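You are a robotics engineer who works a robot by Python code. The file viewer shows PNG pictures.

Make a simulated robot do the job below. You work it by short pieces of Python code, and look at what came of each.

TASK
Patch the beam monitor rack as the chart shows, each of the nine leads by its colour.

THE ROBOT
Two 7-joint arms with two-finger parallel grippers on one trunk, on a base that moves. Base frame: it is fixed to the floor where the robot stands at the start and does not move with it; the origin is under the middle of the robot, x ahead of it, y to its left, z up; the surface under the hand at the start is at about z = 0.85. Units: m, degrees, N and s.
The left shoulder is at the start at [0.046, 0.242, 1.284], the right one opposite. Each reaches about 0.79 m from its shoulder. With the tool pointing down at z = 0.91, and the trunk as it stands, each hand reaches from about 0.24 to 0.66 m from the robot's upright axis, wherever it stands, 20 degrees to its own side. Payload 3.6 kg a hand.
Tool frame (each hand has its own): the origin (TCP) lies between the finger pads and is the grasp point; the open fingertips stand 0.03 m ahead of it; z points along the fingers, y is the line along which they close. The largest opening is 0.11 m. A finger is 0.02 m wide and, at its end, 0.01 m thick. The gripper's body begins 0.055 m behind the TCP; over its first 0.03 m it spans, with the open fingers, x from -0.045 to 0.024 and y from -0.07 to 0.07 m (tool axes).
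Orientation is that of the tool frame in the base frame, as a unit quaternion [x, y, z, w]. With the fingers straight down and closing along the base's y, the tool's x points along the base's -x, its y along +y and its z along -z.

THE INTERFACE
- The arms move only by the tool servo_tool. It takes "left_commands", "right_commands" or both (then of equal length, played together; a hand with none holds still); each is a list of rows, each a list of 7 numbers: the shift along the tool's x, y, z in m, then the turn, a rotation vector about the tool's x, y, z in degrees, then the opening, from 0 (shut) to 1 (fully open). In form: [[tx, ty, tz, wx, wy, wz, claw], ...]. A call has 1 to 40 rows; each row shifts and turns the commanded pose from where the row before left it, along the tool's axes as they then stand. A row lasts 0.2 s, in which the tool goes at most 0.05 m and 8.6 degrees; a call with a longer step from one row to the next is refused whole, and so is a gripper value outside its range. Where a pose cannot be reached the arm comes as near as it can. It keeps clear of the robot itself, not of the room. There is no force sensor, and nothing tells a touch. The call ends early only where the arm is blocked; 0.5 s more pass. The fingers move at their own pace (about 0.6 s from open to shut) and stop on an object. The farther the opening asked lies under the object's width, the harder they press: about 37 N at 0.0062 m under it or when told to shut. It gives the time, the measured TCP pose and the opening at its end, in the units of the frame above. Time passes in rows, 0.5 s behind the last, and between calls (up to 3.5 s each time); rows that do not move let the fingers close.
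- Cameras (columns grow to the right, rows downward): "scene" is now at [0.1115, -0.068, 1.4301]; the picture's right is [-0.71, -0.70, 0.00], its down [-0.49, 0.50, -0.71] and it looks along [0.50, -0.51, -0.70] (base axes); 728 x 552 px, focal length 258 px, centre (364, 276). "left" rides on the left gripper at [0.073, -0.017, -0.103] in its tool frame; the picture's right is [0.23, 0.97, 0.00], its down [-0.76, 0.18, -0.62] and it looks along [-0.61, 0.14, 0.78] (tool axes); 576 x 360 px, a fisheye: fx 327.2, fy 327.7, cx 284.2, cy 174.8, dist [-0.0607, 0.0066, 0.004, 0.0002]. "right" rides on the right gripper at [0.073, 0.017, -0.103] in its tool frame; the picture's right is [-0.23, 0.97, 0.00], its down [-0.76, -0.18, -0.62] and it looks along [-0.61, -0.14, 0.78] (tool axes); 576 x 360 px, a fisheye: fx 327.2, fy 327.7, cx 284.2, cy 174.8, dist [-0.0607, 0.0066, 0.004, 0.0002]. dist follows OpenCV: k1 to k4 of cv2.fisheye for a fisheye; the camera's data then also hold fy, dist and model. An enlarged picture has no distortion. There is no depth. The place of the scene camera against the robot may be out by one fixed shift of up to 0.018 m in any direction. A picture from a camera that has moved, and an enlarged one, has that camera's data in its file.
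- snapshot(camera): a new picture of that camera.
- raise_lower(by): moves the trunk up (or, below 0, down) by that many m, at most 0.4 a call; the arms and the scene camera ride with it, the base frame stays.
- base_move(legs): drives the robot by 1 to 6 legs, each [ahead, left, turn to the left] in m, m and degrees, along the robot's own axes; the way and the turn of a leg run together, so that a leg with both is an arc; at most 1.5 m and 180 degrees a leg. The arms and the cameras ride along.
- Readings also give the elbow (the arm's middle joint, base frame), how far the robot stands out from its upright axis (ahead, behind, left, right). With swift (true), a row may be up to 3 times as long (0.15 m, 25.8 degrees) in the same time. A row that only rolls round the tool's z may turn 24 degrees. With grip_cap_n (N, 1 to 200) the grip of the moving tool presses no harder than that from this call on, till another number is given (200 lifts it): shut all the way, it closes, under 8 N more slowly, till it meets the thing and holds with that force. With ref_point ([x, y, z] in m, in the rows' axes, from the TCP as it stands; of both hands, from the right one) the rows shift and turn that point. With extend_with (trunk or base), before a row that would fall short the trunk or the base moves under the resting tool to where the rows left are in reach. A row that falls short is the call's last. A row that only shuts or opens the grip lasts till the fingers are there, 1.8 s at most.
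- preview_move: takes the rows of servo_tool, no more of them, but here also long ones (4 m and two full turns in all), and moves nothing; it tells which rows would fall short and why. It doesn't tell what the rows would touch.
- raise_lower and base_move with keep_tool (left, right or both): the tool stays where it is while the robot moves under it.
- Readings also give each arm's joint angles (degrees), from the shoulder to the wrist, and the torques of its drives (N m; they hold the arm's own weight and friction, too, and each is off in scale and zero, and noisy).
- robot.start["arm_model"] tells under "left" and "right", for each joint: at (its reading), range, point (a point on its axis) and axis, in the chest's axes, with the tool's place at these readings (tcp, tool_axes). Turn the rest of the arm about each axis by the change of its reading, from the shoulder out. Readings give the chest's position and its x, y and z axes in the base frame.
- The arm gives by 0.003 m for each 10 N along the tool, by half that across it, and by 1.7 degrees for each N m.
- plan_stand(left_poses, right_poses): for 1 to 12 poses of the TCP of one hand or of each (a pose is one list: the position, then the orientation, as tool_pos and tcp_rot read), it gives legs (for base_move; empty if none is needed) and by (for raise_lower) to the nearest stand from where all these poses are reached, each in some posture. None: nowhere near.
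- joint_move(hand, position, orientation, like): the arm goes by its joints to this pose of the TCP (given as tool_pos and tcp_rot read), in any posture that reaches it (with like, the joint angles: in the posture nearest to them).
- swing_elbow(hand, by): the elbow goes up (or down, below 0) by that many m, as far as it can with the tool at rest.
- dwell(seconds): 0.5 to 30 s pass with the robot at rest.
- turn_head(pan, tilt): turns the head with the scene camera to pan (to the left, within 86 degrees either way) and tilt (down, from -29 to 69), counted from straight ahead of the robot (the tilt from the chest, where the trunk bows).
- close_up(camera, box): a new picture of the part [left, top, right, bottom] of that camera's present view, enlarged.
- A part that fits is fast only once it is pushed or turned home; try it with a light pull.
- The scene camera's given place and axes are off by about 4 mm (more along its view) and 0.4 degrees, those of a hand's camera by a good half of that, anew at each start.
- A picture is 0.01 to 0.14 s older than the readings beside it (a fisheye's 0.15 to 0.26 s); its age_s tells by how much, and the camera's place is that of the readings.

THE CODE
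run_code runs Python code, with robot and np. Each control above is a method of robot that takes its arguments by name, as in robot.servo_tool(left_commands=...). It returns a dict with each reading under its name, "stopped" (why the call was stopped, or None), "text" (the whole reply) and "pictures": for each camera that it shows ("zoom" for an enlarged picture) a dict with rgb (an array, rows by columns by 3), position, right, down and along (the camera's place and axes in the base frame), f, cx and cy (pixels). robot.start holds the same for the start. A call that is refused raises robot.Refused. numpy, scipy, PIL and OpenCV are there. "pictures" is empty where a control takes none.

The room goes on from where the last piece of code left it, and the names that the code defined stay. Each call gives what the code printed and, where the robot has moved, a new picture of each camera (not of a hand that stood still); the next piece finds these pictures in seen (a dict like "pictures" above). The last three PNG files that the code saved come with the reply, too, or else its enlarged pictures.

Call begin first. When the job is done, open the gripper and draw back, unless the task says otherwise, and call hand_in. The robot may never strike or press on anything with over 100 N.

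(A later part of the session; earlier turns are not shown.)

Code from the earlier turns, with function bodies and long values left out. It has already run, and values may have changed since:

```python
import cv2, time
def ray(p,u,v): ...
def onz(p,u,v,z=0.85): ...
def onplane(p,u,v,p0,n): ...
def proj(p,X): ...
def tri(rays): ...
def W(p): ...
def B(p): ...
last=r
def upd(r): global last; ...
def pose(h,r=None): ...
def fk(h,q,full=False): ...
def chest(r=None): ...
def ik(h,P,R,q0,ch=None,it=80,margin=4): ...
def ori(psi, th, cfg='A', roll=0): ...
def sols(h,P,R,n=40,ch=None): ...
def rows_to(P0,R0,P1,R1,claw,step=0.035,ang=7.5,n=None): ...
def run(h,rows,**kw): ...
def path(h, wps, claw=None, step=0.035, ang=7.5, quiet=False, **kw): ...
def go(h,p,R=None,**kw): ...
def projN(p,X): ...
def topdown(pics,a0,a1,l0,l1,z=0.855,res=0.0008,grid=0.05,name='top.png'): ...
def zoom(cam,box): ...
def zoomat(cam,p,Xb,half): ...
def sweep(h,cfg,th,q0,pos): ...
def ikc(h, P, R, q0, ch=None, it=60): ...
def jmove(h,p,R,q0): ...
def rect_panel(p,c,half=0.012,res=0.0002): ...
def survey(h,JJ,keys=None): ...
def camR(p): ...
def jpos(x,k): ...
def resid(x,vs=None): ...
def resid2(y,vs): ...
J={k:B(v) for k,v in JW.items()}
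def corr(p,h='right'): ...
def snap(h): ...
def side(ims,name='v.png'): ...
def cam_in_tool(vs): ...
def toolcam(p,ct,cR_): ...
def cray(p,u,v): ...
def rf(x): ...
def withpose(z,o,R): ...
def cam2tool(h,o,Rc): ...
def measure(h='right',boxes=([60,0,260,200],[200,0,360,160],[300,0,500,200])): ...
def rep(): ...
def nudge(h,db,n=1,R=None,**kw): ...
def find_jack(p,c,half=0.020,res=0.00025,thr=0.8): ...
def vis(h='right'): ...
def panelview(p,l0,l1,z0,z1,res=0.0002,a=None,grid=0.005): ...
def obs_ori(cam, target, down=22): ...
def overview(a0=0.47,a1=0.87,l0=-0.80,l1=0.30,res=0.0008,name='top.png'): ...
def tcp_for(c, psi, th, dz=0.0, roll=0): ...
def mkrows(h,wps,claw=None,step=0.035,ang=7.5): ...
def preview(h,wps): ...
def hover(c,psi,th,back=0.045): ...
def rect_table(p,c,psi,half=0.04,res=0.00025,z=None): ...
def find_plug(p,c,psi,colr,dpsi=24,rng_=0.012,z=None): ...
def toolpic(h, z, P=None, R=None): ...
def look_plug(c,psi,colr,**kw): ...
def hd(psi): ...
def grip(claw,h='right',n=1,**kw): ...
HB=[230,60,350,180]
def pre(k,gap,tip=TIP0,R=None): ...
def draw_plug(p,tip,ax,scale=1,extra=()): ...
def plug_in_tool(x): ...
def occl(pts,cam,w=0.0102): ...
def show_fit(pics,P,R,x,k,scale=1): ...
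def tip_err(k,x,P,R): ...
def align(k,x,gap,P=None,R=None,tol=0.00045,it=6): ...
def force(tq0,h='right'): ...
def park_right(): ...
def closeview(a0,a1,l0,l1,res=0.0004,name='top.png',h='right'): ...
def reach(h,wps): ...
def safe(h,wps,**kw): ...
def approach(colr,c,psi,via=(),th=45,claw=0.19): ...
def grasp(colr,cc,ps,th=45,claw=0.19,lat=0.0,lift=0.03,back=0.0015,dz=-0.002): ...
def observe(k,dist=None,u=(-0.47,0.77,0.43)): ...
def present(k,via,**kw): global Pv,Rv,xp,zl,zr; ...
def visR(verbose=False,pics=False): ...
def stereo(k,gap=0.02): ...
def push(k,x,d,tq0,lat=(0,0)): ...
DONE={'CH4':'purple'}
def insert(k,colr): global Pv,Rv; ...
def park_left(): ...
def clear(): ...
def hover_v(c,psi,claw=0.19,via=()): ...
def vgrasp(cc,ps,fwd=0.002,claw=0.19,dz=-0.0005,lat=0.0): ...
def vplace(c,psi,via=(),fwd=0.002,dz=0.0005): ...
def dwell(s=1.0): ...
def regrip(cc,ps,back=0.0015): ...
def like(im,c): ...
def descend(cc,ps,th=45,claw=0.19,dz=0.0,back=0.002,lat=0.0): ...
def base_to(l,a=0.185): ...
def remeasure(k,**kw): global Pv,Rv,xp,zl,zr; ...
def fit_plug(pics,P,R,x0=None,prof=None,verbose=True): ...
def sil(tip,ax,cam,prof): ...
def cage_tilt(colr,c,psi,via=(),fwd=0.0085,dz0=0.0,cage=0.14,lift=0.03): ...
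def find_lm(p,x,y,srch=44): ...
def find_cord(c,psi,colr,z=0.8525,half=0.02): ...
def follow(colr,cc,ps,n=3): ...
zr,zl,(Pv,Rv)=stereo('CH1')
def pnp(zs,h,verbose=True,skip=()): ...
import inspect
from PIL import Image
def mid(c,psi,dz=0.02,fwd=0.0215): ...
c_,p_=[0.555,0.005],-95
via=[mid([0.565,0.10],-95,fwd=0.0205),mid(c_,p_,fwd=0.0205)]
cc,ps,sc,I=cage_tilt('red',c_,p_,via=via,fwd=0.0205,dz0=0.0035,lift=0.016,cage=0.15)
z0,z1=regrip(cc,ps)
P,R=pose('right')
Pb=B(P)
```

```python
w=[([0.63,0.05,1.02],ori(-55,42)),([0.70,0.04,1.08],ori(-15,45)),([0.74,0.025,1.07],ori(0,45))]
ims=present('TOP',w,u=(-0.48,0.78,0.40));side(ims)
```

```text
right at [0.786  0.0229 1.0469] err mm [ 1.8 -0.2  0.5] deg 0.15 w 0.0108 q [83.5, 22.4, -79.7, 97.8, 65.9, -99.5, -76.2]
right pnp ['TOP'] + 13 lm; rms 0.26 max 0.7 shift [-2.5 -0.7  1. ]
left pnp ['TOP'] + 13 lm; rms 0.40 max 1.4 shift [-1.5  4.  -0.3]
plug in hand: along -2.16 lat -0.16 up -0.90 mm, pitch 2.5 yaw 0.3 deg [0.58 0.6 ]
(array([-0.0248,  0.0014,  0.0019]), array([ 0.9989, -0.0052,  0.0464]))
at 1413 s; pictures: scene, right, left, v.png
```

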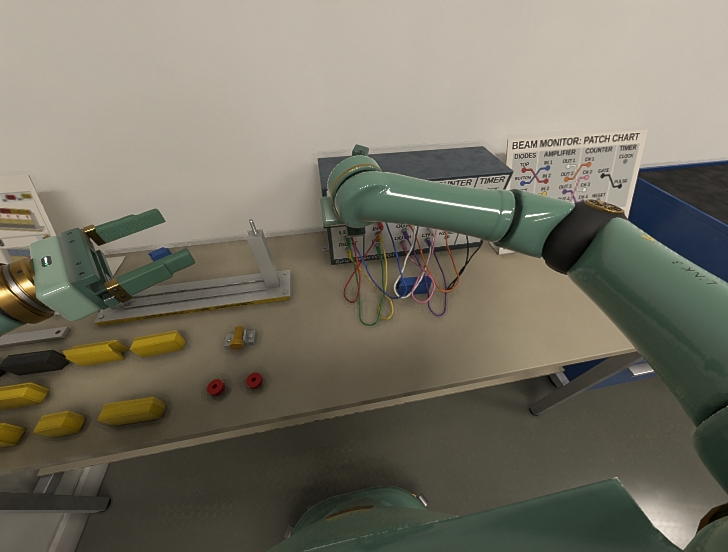

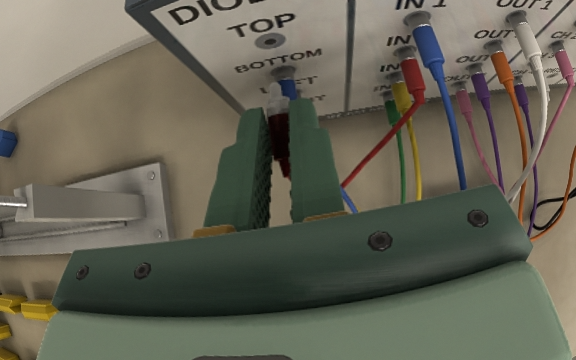

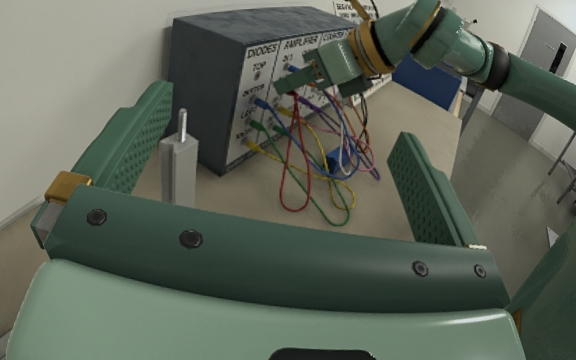

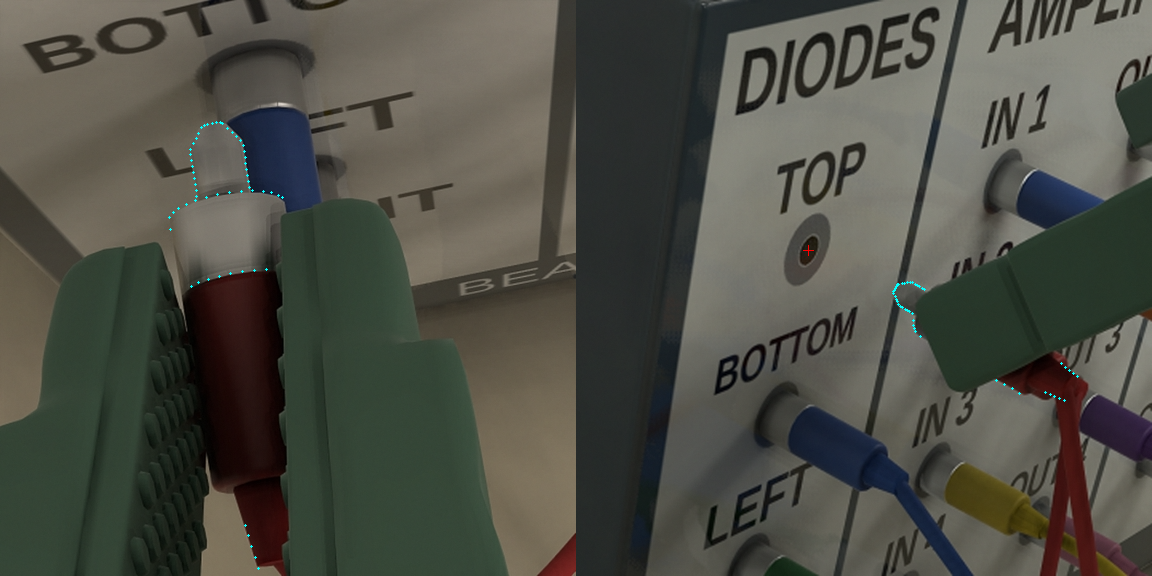

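```python
ims=insert('TOP','red');side(ims)
```

```text
tip mm [-24.77   1.4    1.94] axis l,z deg [-0.3  2.7]
  tip mm [-8.38 -1.02  0.52] axis l,z deg [0.  0.1]
  tip mm [-8.38 -1.02  0.52] axis l,z deg [0.  0.1]
  tip mm [-2.79  0.01 -0.45] axis l,z deg [ 0.1 -0.2]
  push 4.8 -> tip [ 1.  -0.  -0.1] F [ 2.4  2.  -1. ]
few jacks ['lm', 'lm']
  push 4.0 -> tip [  9.9   5.  -13. ] F [ 6.6  2.5 -0.7]
  push 3.0 -> tip [ 4.6 -0.1 -0.1] F [ 9.4  2.9 -0. ]
few jacks ['lm']
Traceback (most recent call last):
  File "code152", line 1, in <module>
    ims=insert('TOP','red');side(ims)
  File "code52", line 29, in insert
    e,F=push(k,xp,0.004 if e[0]<0.0035 and F[0]<5 else 0.003,tq0)
        ~~~~^^^^^^^^^^^^^^^^^^^^^^^^^^^^^^^^^^^^^^^^^^^^^^^^^^^^^
  File "code52", line 16, in push
    r=nudge('right',[d,lat[0],lat[1]],n=n,R=Rv);dwell(0.8);P,R=visR();e,ax=tip_err(k,x,P,R);F=force(tq0)
                                                               ~~~~^^
  File "code52", line 7, in visR
    if len(ks)<2: raise RuntimeError('no panel fix')
                  ^^^^^^^^^^^^^^^^^^^^^^^^^^^^^^^^^^
RuntimeError: no panel fix
at 1423 s; pictures: scene, right, left, 3165_zoom.png, 3166_zoom.png, 3167_zoom.png
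```

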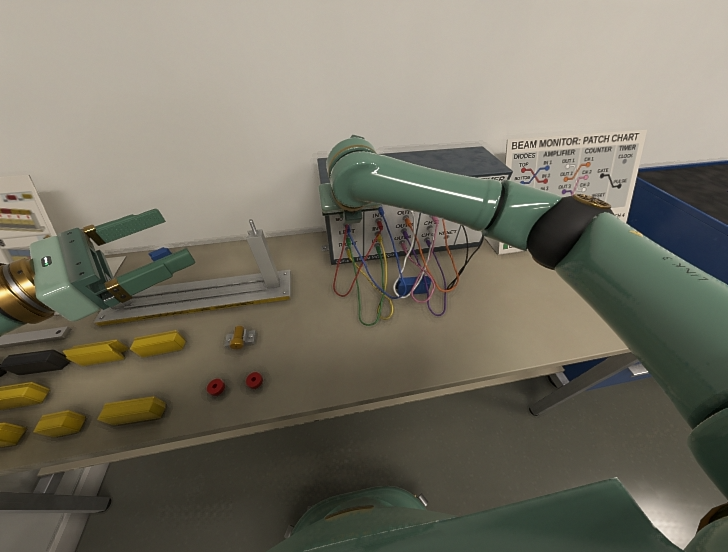

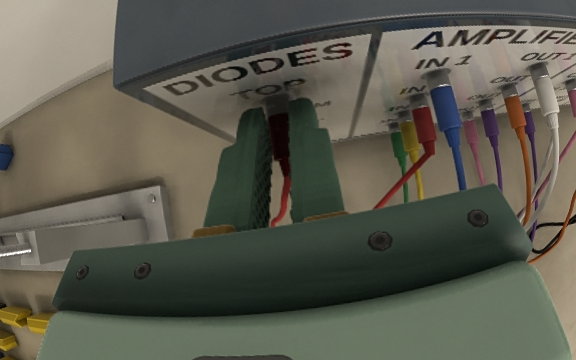

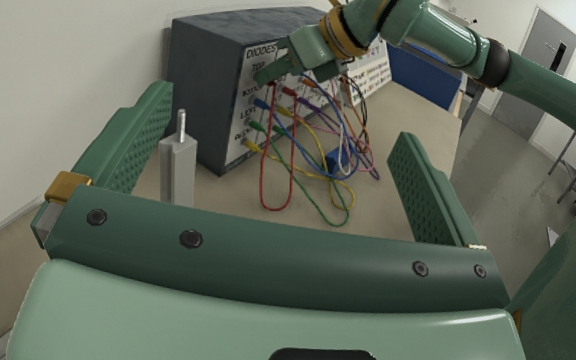

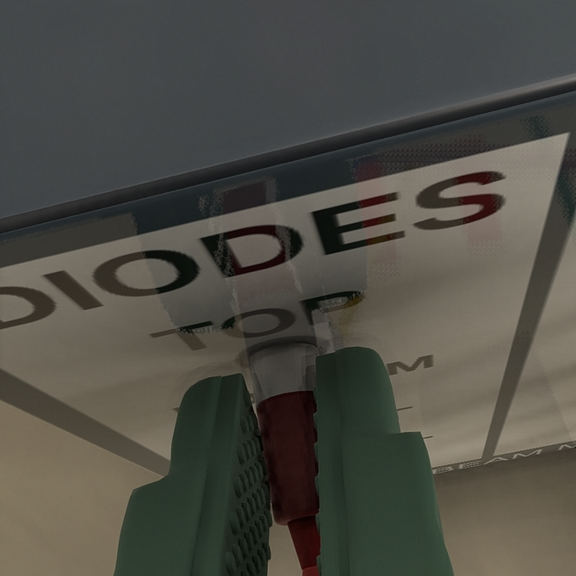

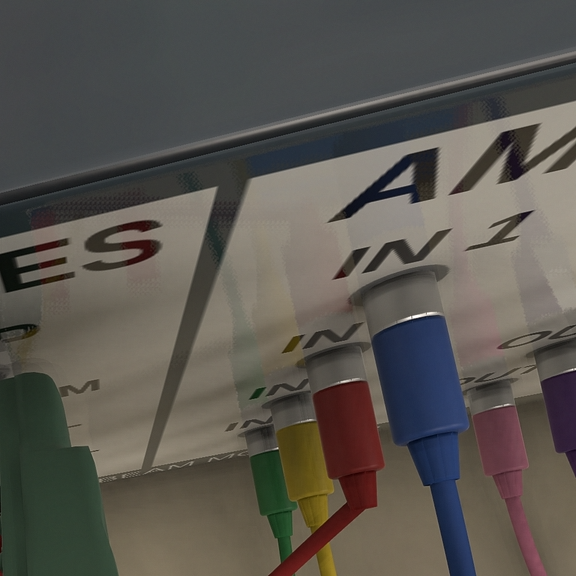

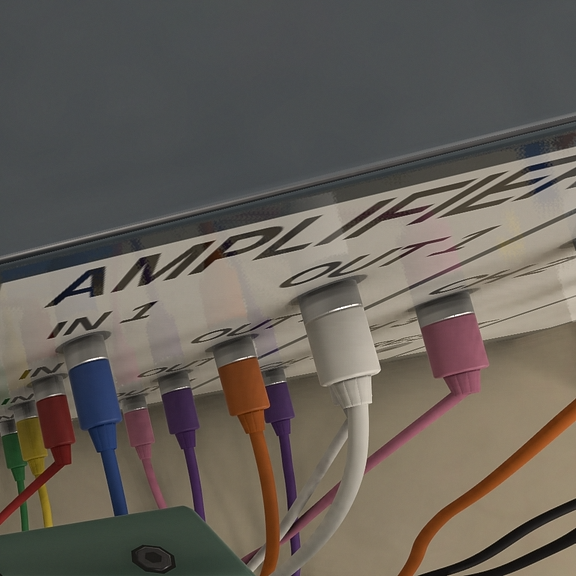

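```python
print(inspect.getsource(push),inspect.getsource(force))
tq1=np.array(last['right_joint torques']);p1=B(pose('right')[0])
def shift(a,b,box=(0,0,576,170)):
    A=cv2.cvtColor(a['rgb'],cv2.COLOR_RGB2GRAY).astype(np.float32)[box[1]:box[3],box[0]:box[2]];Bb=cv2.cvtColor(b['rgb'],cv2.COLOR_RGB2GRAY).astype(np.float32)[box[1]:box[3],box[0]:box[2]]
    return np.round(cv2.phaseCorrelate(A,Bb,cv2.createHanningWindow(A.shape[::-1],cv2.CV_32F))[0],2)
zs=[zoom('right',HB)]
for i in range(2):
    nudge('right',[0.0025,0,0],n=2,R=Rv);dwell(0.8);zs.append(zoom('right',HB))
    print('tcp mm',((B(pose('right')[0])-p1)*1e3).round(1),'dF',force(tq1).round(1),'px shift',shift(zs[-2],zs[-1]))
side(zs)
```

```text
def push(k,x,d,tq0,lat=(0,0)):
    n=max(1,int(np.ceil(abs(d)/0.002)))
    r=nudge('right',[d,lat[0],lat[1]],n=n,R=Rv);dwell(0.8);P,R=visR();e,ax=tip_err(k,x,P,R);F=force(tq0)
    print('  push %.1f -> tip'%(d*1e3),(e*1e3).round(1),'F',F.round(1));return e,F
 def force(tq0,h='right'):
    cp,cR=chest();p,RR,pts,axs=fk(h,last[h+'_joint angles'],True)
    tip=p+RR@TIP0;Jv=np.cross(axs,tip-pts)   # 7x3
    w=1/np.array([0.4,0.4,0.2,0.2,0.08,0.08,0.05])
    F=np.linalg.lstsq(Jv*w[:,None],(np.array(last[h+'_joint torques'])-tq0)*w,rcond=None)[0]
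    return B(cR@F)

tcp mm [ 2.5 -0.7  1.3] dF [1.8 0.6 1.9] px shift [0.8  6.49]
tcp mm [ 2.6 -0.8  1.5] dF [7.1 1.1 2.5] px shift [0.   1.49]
at 1426 s; pictures: scene, v.png
```

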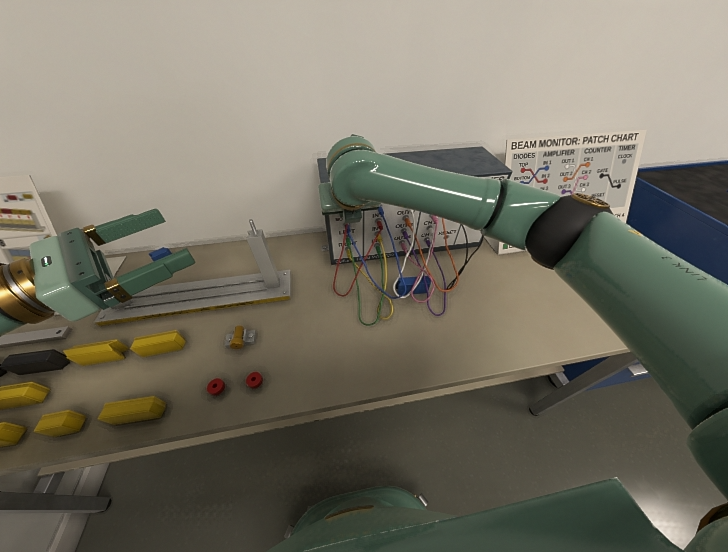

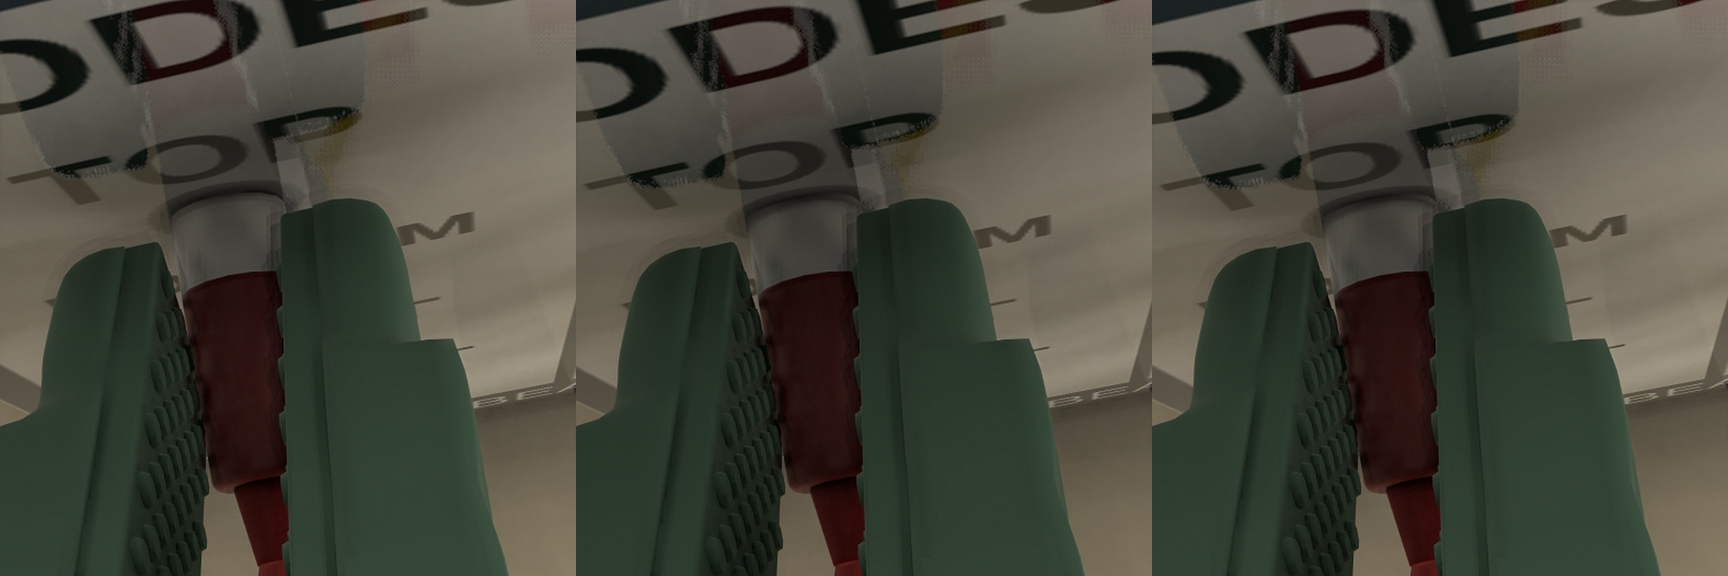

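```python
for d in (0.002,-0.009,-0.002):
    nudge('right',[d,0,0],n=max(1,int(np.ceil(abs(d)/0.002))),R=Rv);dwell(0.8);zs.append(zoom('right',HB))
    print(d,'tcp mm',((B(pose('right')[0])-p1)*1e3).round(1),'F approx',(force(tq1)+[8.5,0,0]).round(1),'px shift',shift(zs[-2],zs[-1]))
side(zs[-3:])
```

```text
0.002 tcp mm [ 2.7 -0.8  1.7] F approx [21.6  1.2  3.2] px shift [-0.22  1.38]
-0.009 tcp mm [ 2.4 -0.8  1.2] F approx [ 2.5 -1.3  2.7] px shift [ 1.2  -0.74]
-0.002 tcp mm [ 2.2 -0.9  1.1] F approx [-2.6 -2.8  2.4] px shift [-0.41 -1.23]
at 1430 s; pictures: scene, left, v.png
```

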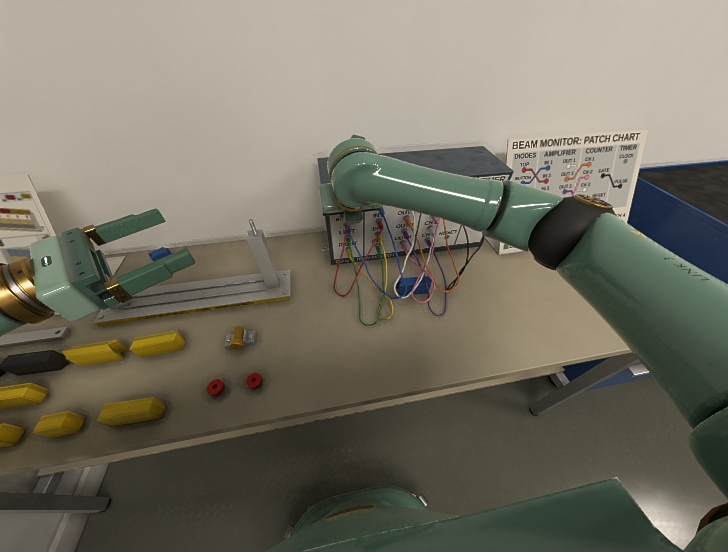

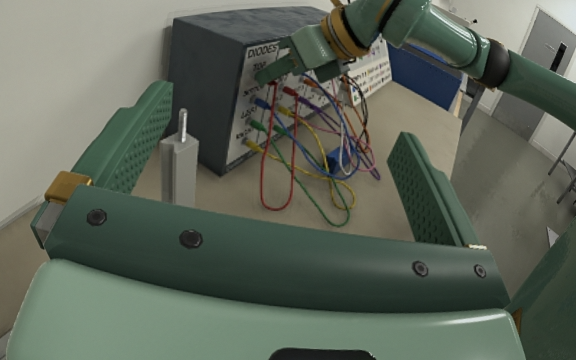

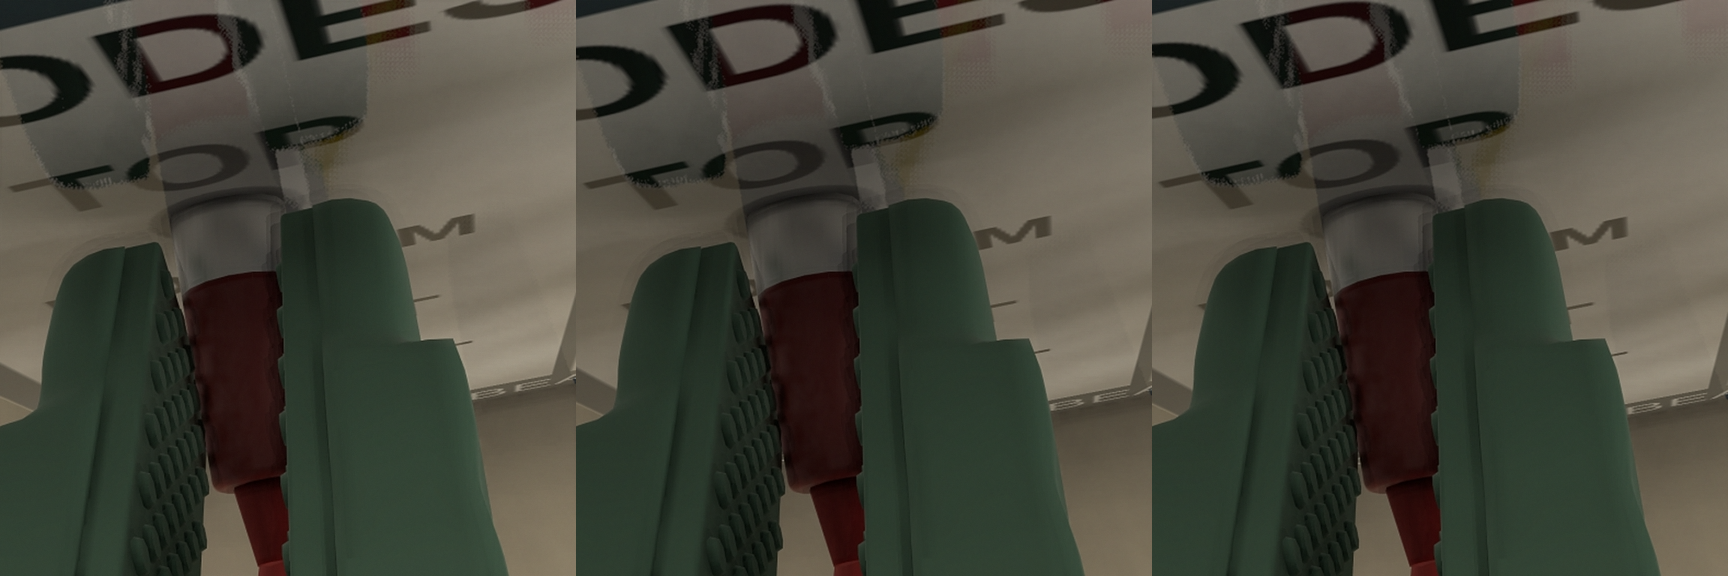

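```python
nudge('right',[0.0012,0,0],R=Rv);grip(0.19)
P,R=pose('right');Pb=B(P)
path('right',[(Pb+[-0.008,0,0.012],R),(Pb+[-0.035,0,0.045],R)],step=0.008,quiet=True);dwell(0.6)
DONE['TOP']='red'
safe('right',[([0.72,0.0,1.13],ori(0,45)),([0.66,-0.25,1.16],ori(0,45)),([0.62,-0.40,1.16],ori(0,45))],quiet=True);dwell(1.0)
print(DONE,{k:v.round(3) for k,v in J.items()})
p=corr(snap('left'),'left')
side([zoomat('left',p,[0.835,0.023,0.965],50),zoomat('left',p,[0.835,-0.085,0.965],45),zoomat('left',p,[0.835,-0.22,0.965],40)])
```

```text
width 0.0203
{'CH4': 'purple', 'RIGHT': 'yellow', 'IN4': 'green', 'LEFT': 'green', 'IN3': 'yellow', 'PULSE': 'black', 'GATE': 'black', 'OUT4': 'pink', 'OUT3': 'purple', 'CH3': 'white', 'CH2': 'pink', 'OUT2': 'orange', 'CH1': 'orange', 'OUT1': 'white', 'IN2': 'red', 'BOTTOM': 'blue', 'IN1': 'blue', 'TOP': 'red'} {'TOP': array([0.85 , 0.023, 1.024]), 'BOTTOM': array([0.85 , 0.023, 0.984]), 'LEFT': array([0.85 , 0.023, 0.944]), 'RIGHT': array([0.85 , 0.023, 0.904]), 'IN1': array([ 0.85 , -0.056,  1.024]), 'IN2': array([ 0.85 , -0.056,  0.984]), 'IN3': array([ 0.85 , -0.056,  0.944]), 'IN4': array([ 0.85 , -0.056,  0.904]), 'OUT1': array([ 0.85 , -0.126,  1.024]), 'OUT2': array([ 0.85 , -0.126,  0.984]), 'OUT3': array([ 0.85 , -0.126,  0.944]), 'OUT4': array([ 0.85 , -0.126,  0.904]), 'CH1': array([ 0.85 , -0.198,  1.024]), 'CH2': array([ 0.85 , -0.198,  0.984]), 'CH3': array([ 0.85 , -0.198,  0.944]), 'CH4': array([ 0.85 , -0.198,  0.904]), 'GATE': array([ 0.85 , -0.256,  0.984]), 'RESET': array([ 0.85 , -0.256,  0.904]), 'CLOCK': array([ 0.85 , -0.329,  1.024]), 'PULSE': array([ 0.85 , -0.329,  0.944])}
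at 1440 s; pictures: scene, right, v.png
```

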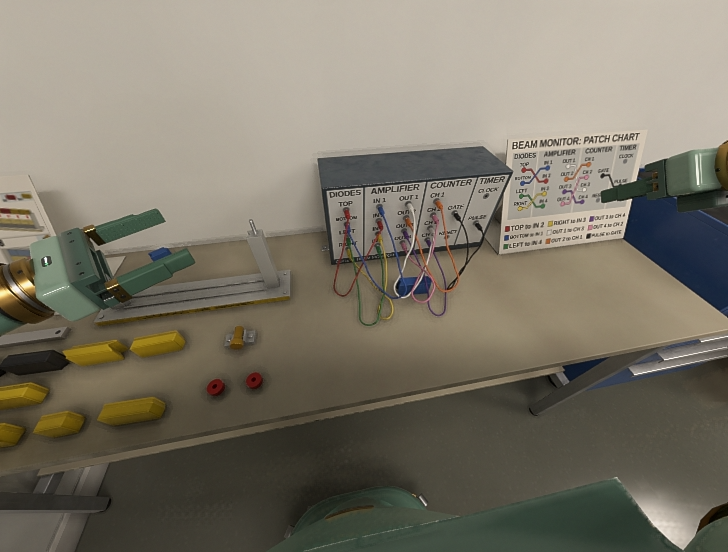

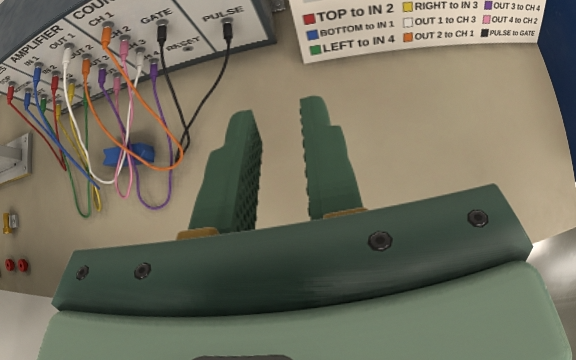

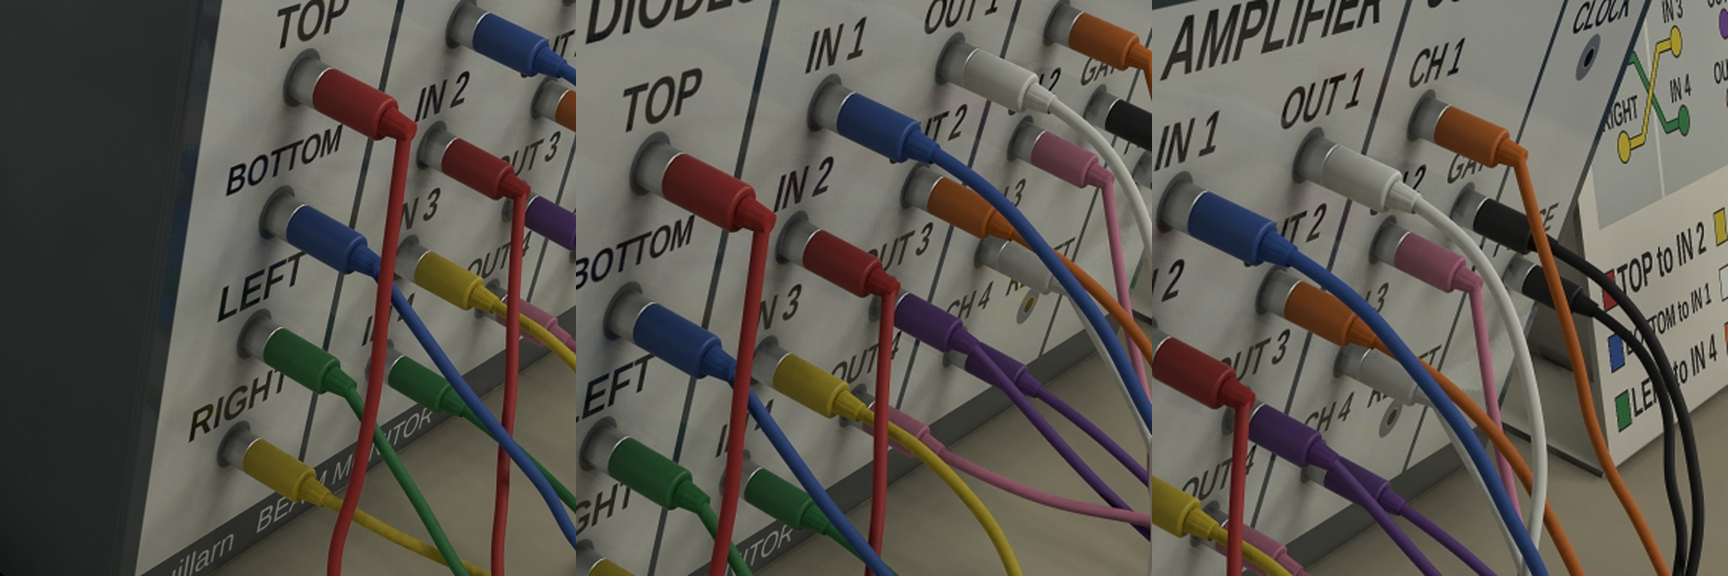

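```python
park_left()
Pr,Rr=obs_ori([0.70,-0.58,1.16],[0.84,-0.22,0.96]) if 'h' not in inspect.signature(obs_ori).parameters else obs_ori([0.70,-0.58,1.16],[0.84,-0.22,0.96],h='right')
s=corr(snap('scene'),'scene')
a=zoomat('scene',s,[0.84,-0.15,0.965],95);b=zoomat('scene',s,[0.84,-0.56,0.96],80)
Image.fromarray(np.hstack([a['rgb'],b['rgb']])).save('front.png')
p=toolpic('right',snap('right'))
side([zoomat('right',p,[0.835,-0.29,0.96],55),zoomat('right',p,[0.835,-0.16,0.965],50),zoomat('right',p,[0.835,-0.03,0.965],40)])
```

```text
at 1441 s; pictures: scene, left, front.png, v.png
```

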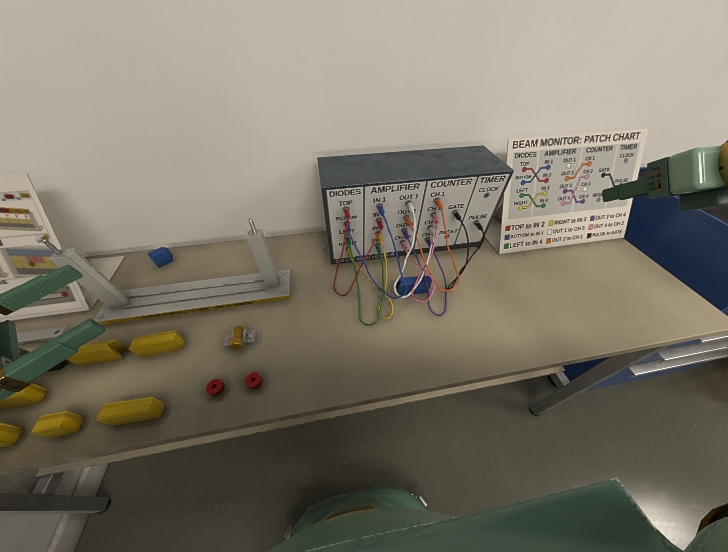

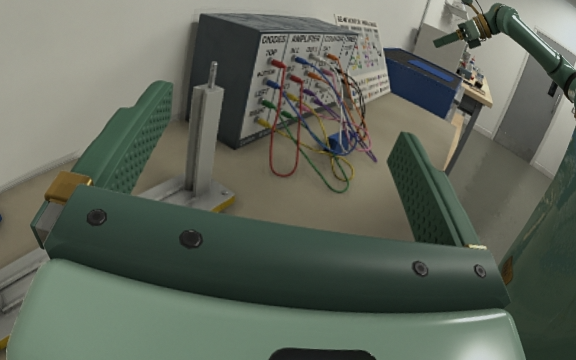

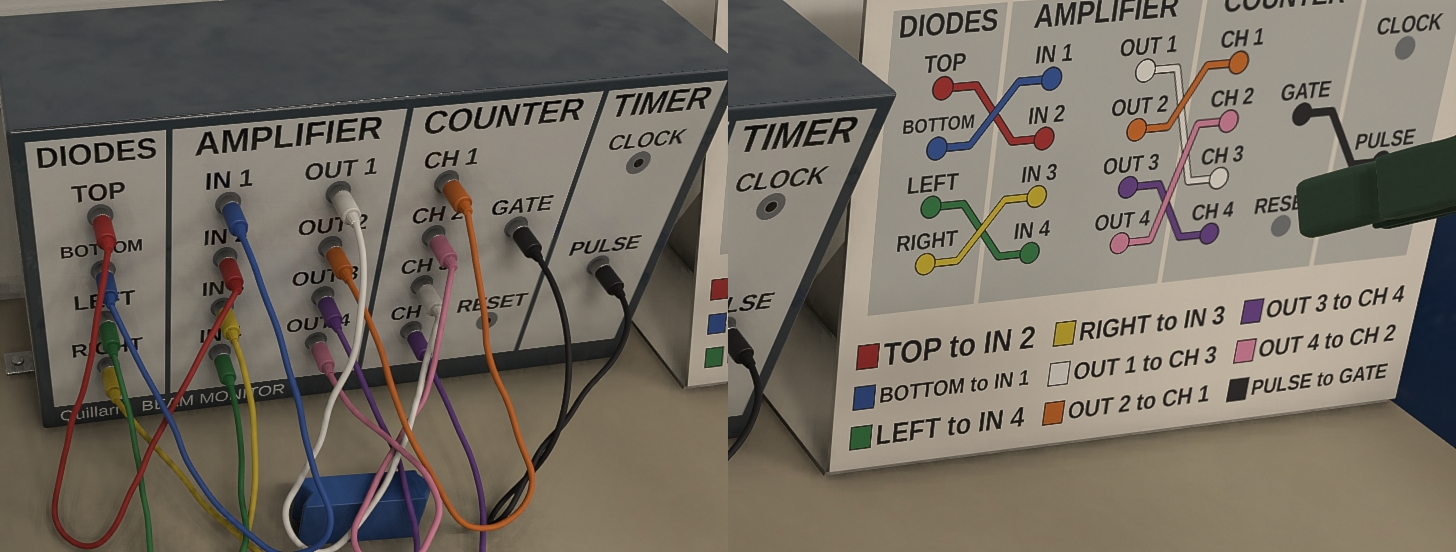

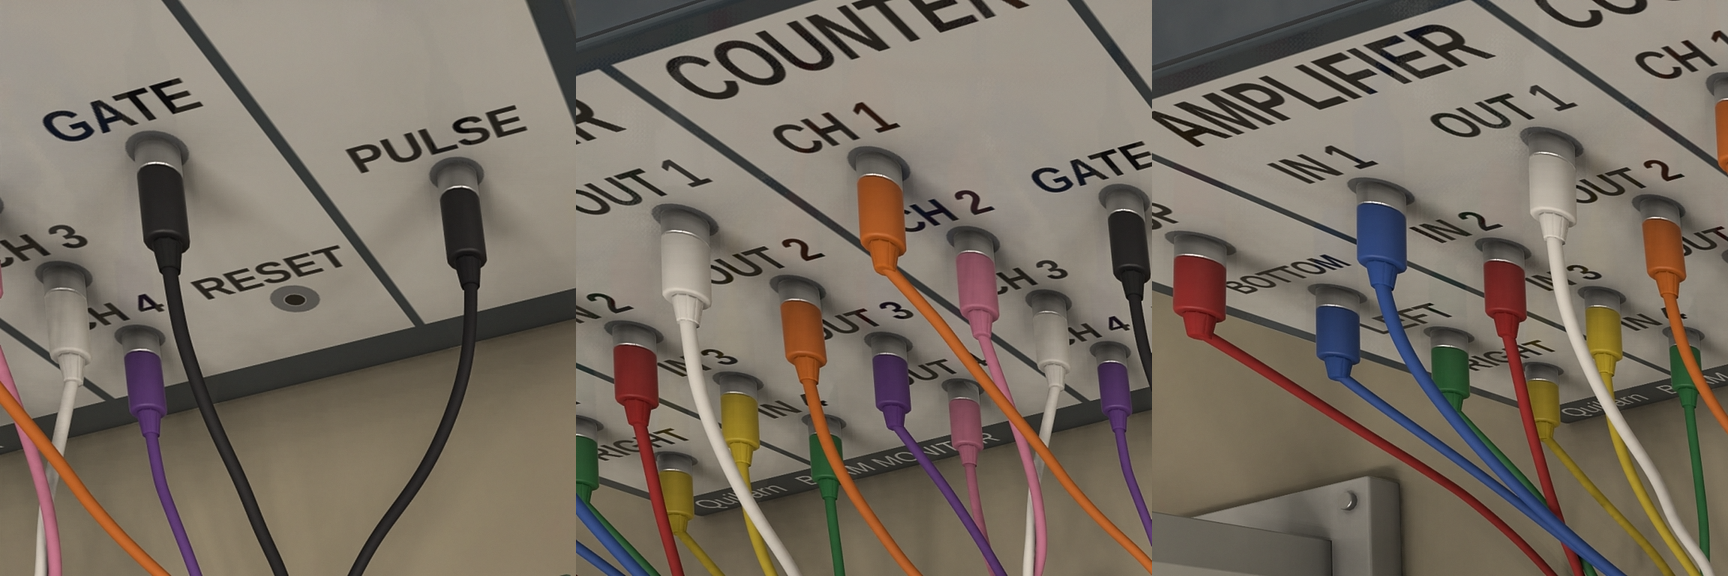

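```python
safe('right',[([0.59,-0.42,1.18],ori(0,45))],claw=1.0);dwell(8)
print(last['right_width'],last['left_width'],B(pose('left')[0]))
s=corr(snap('scene'),'scene')
a=zoomat('scene',s,[0.80,-0.14,0.94],110)
Image.fromarray(a['rgb']).save('front.png')
```

```text
right at [ 0.5906 -0.4197  1.1801] err mm [0.6 0.3 0.1] deg 0.14 w 0.1094 q [82.8, 108.7, -60.0, 119.0, 110.8, -68.4, -147.2]
0.1094 0.1099 [0.5769 0.4017 1.1069]
at 1450 s; pictures: scene, right, front.png
```

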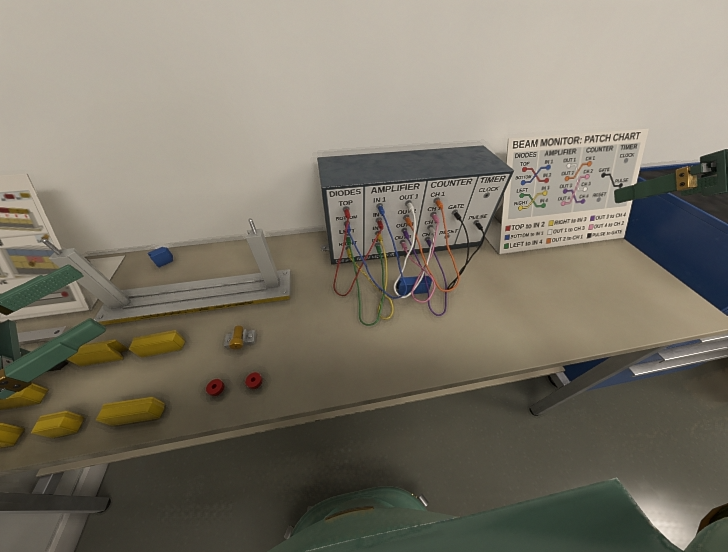

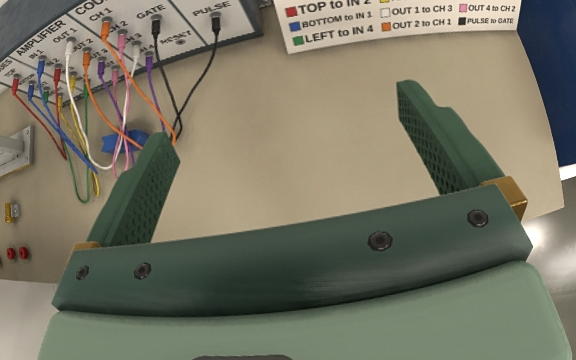

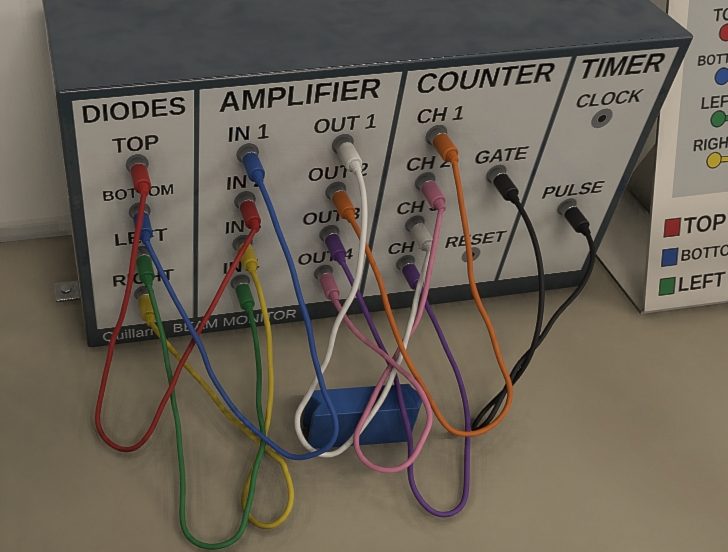

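Request:
hand_in()

```text
Handed in.
```

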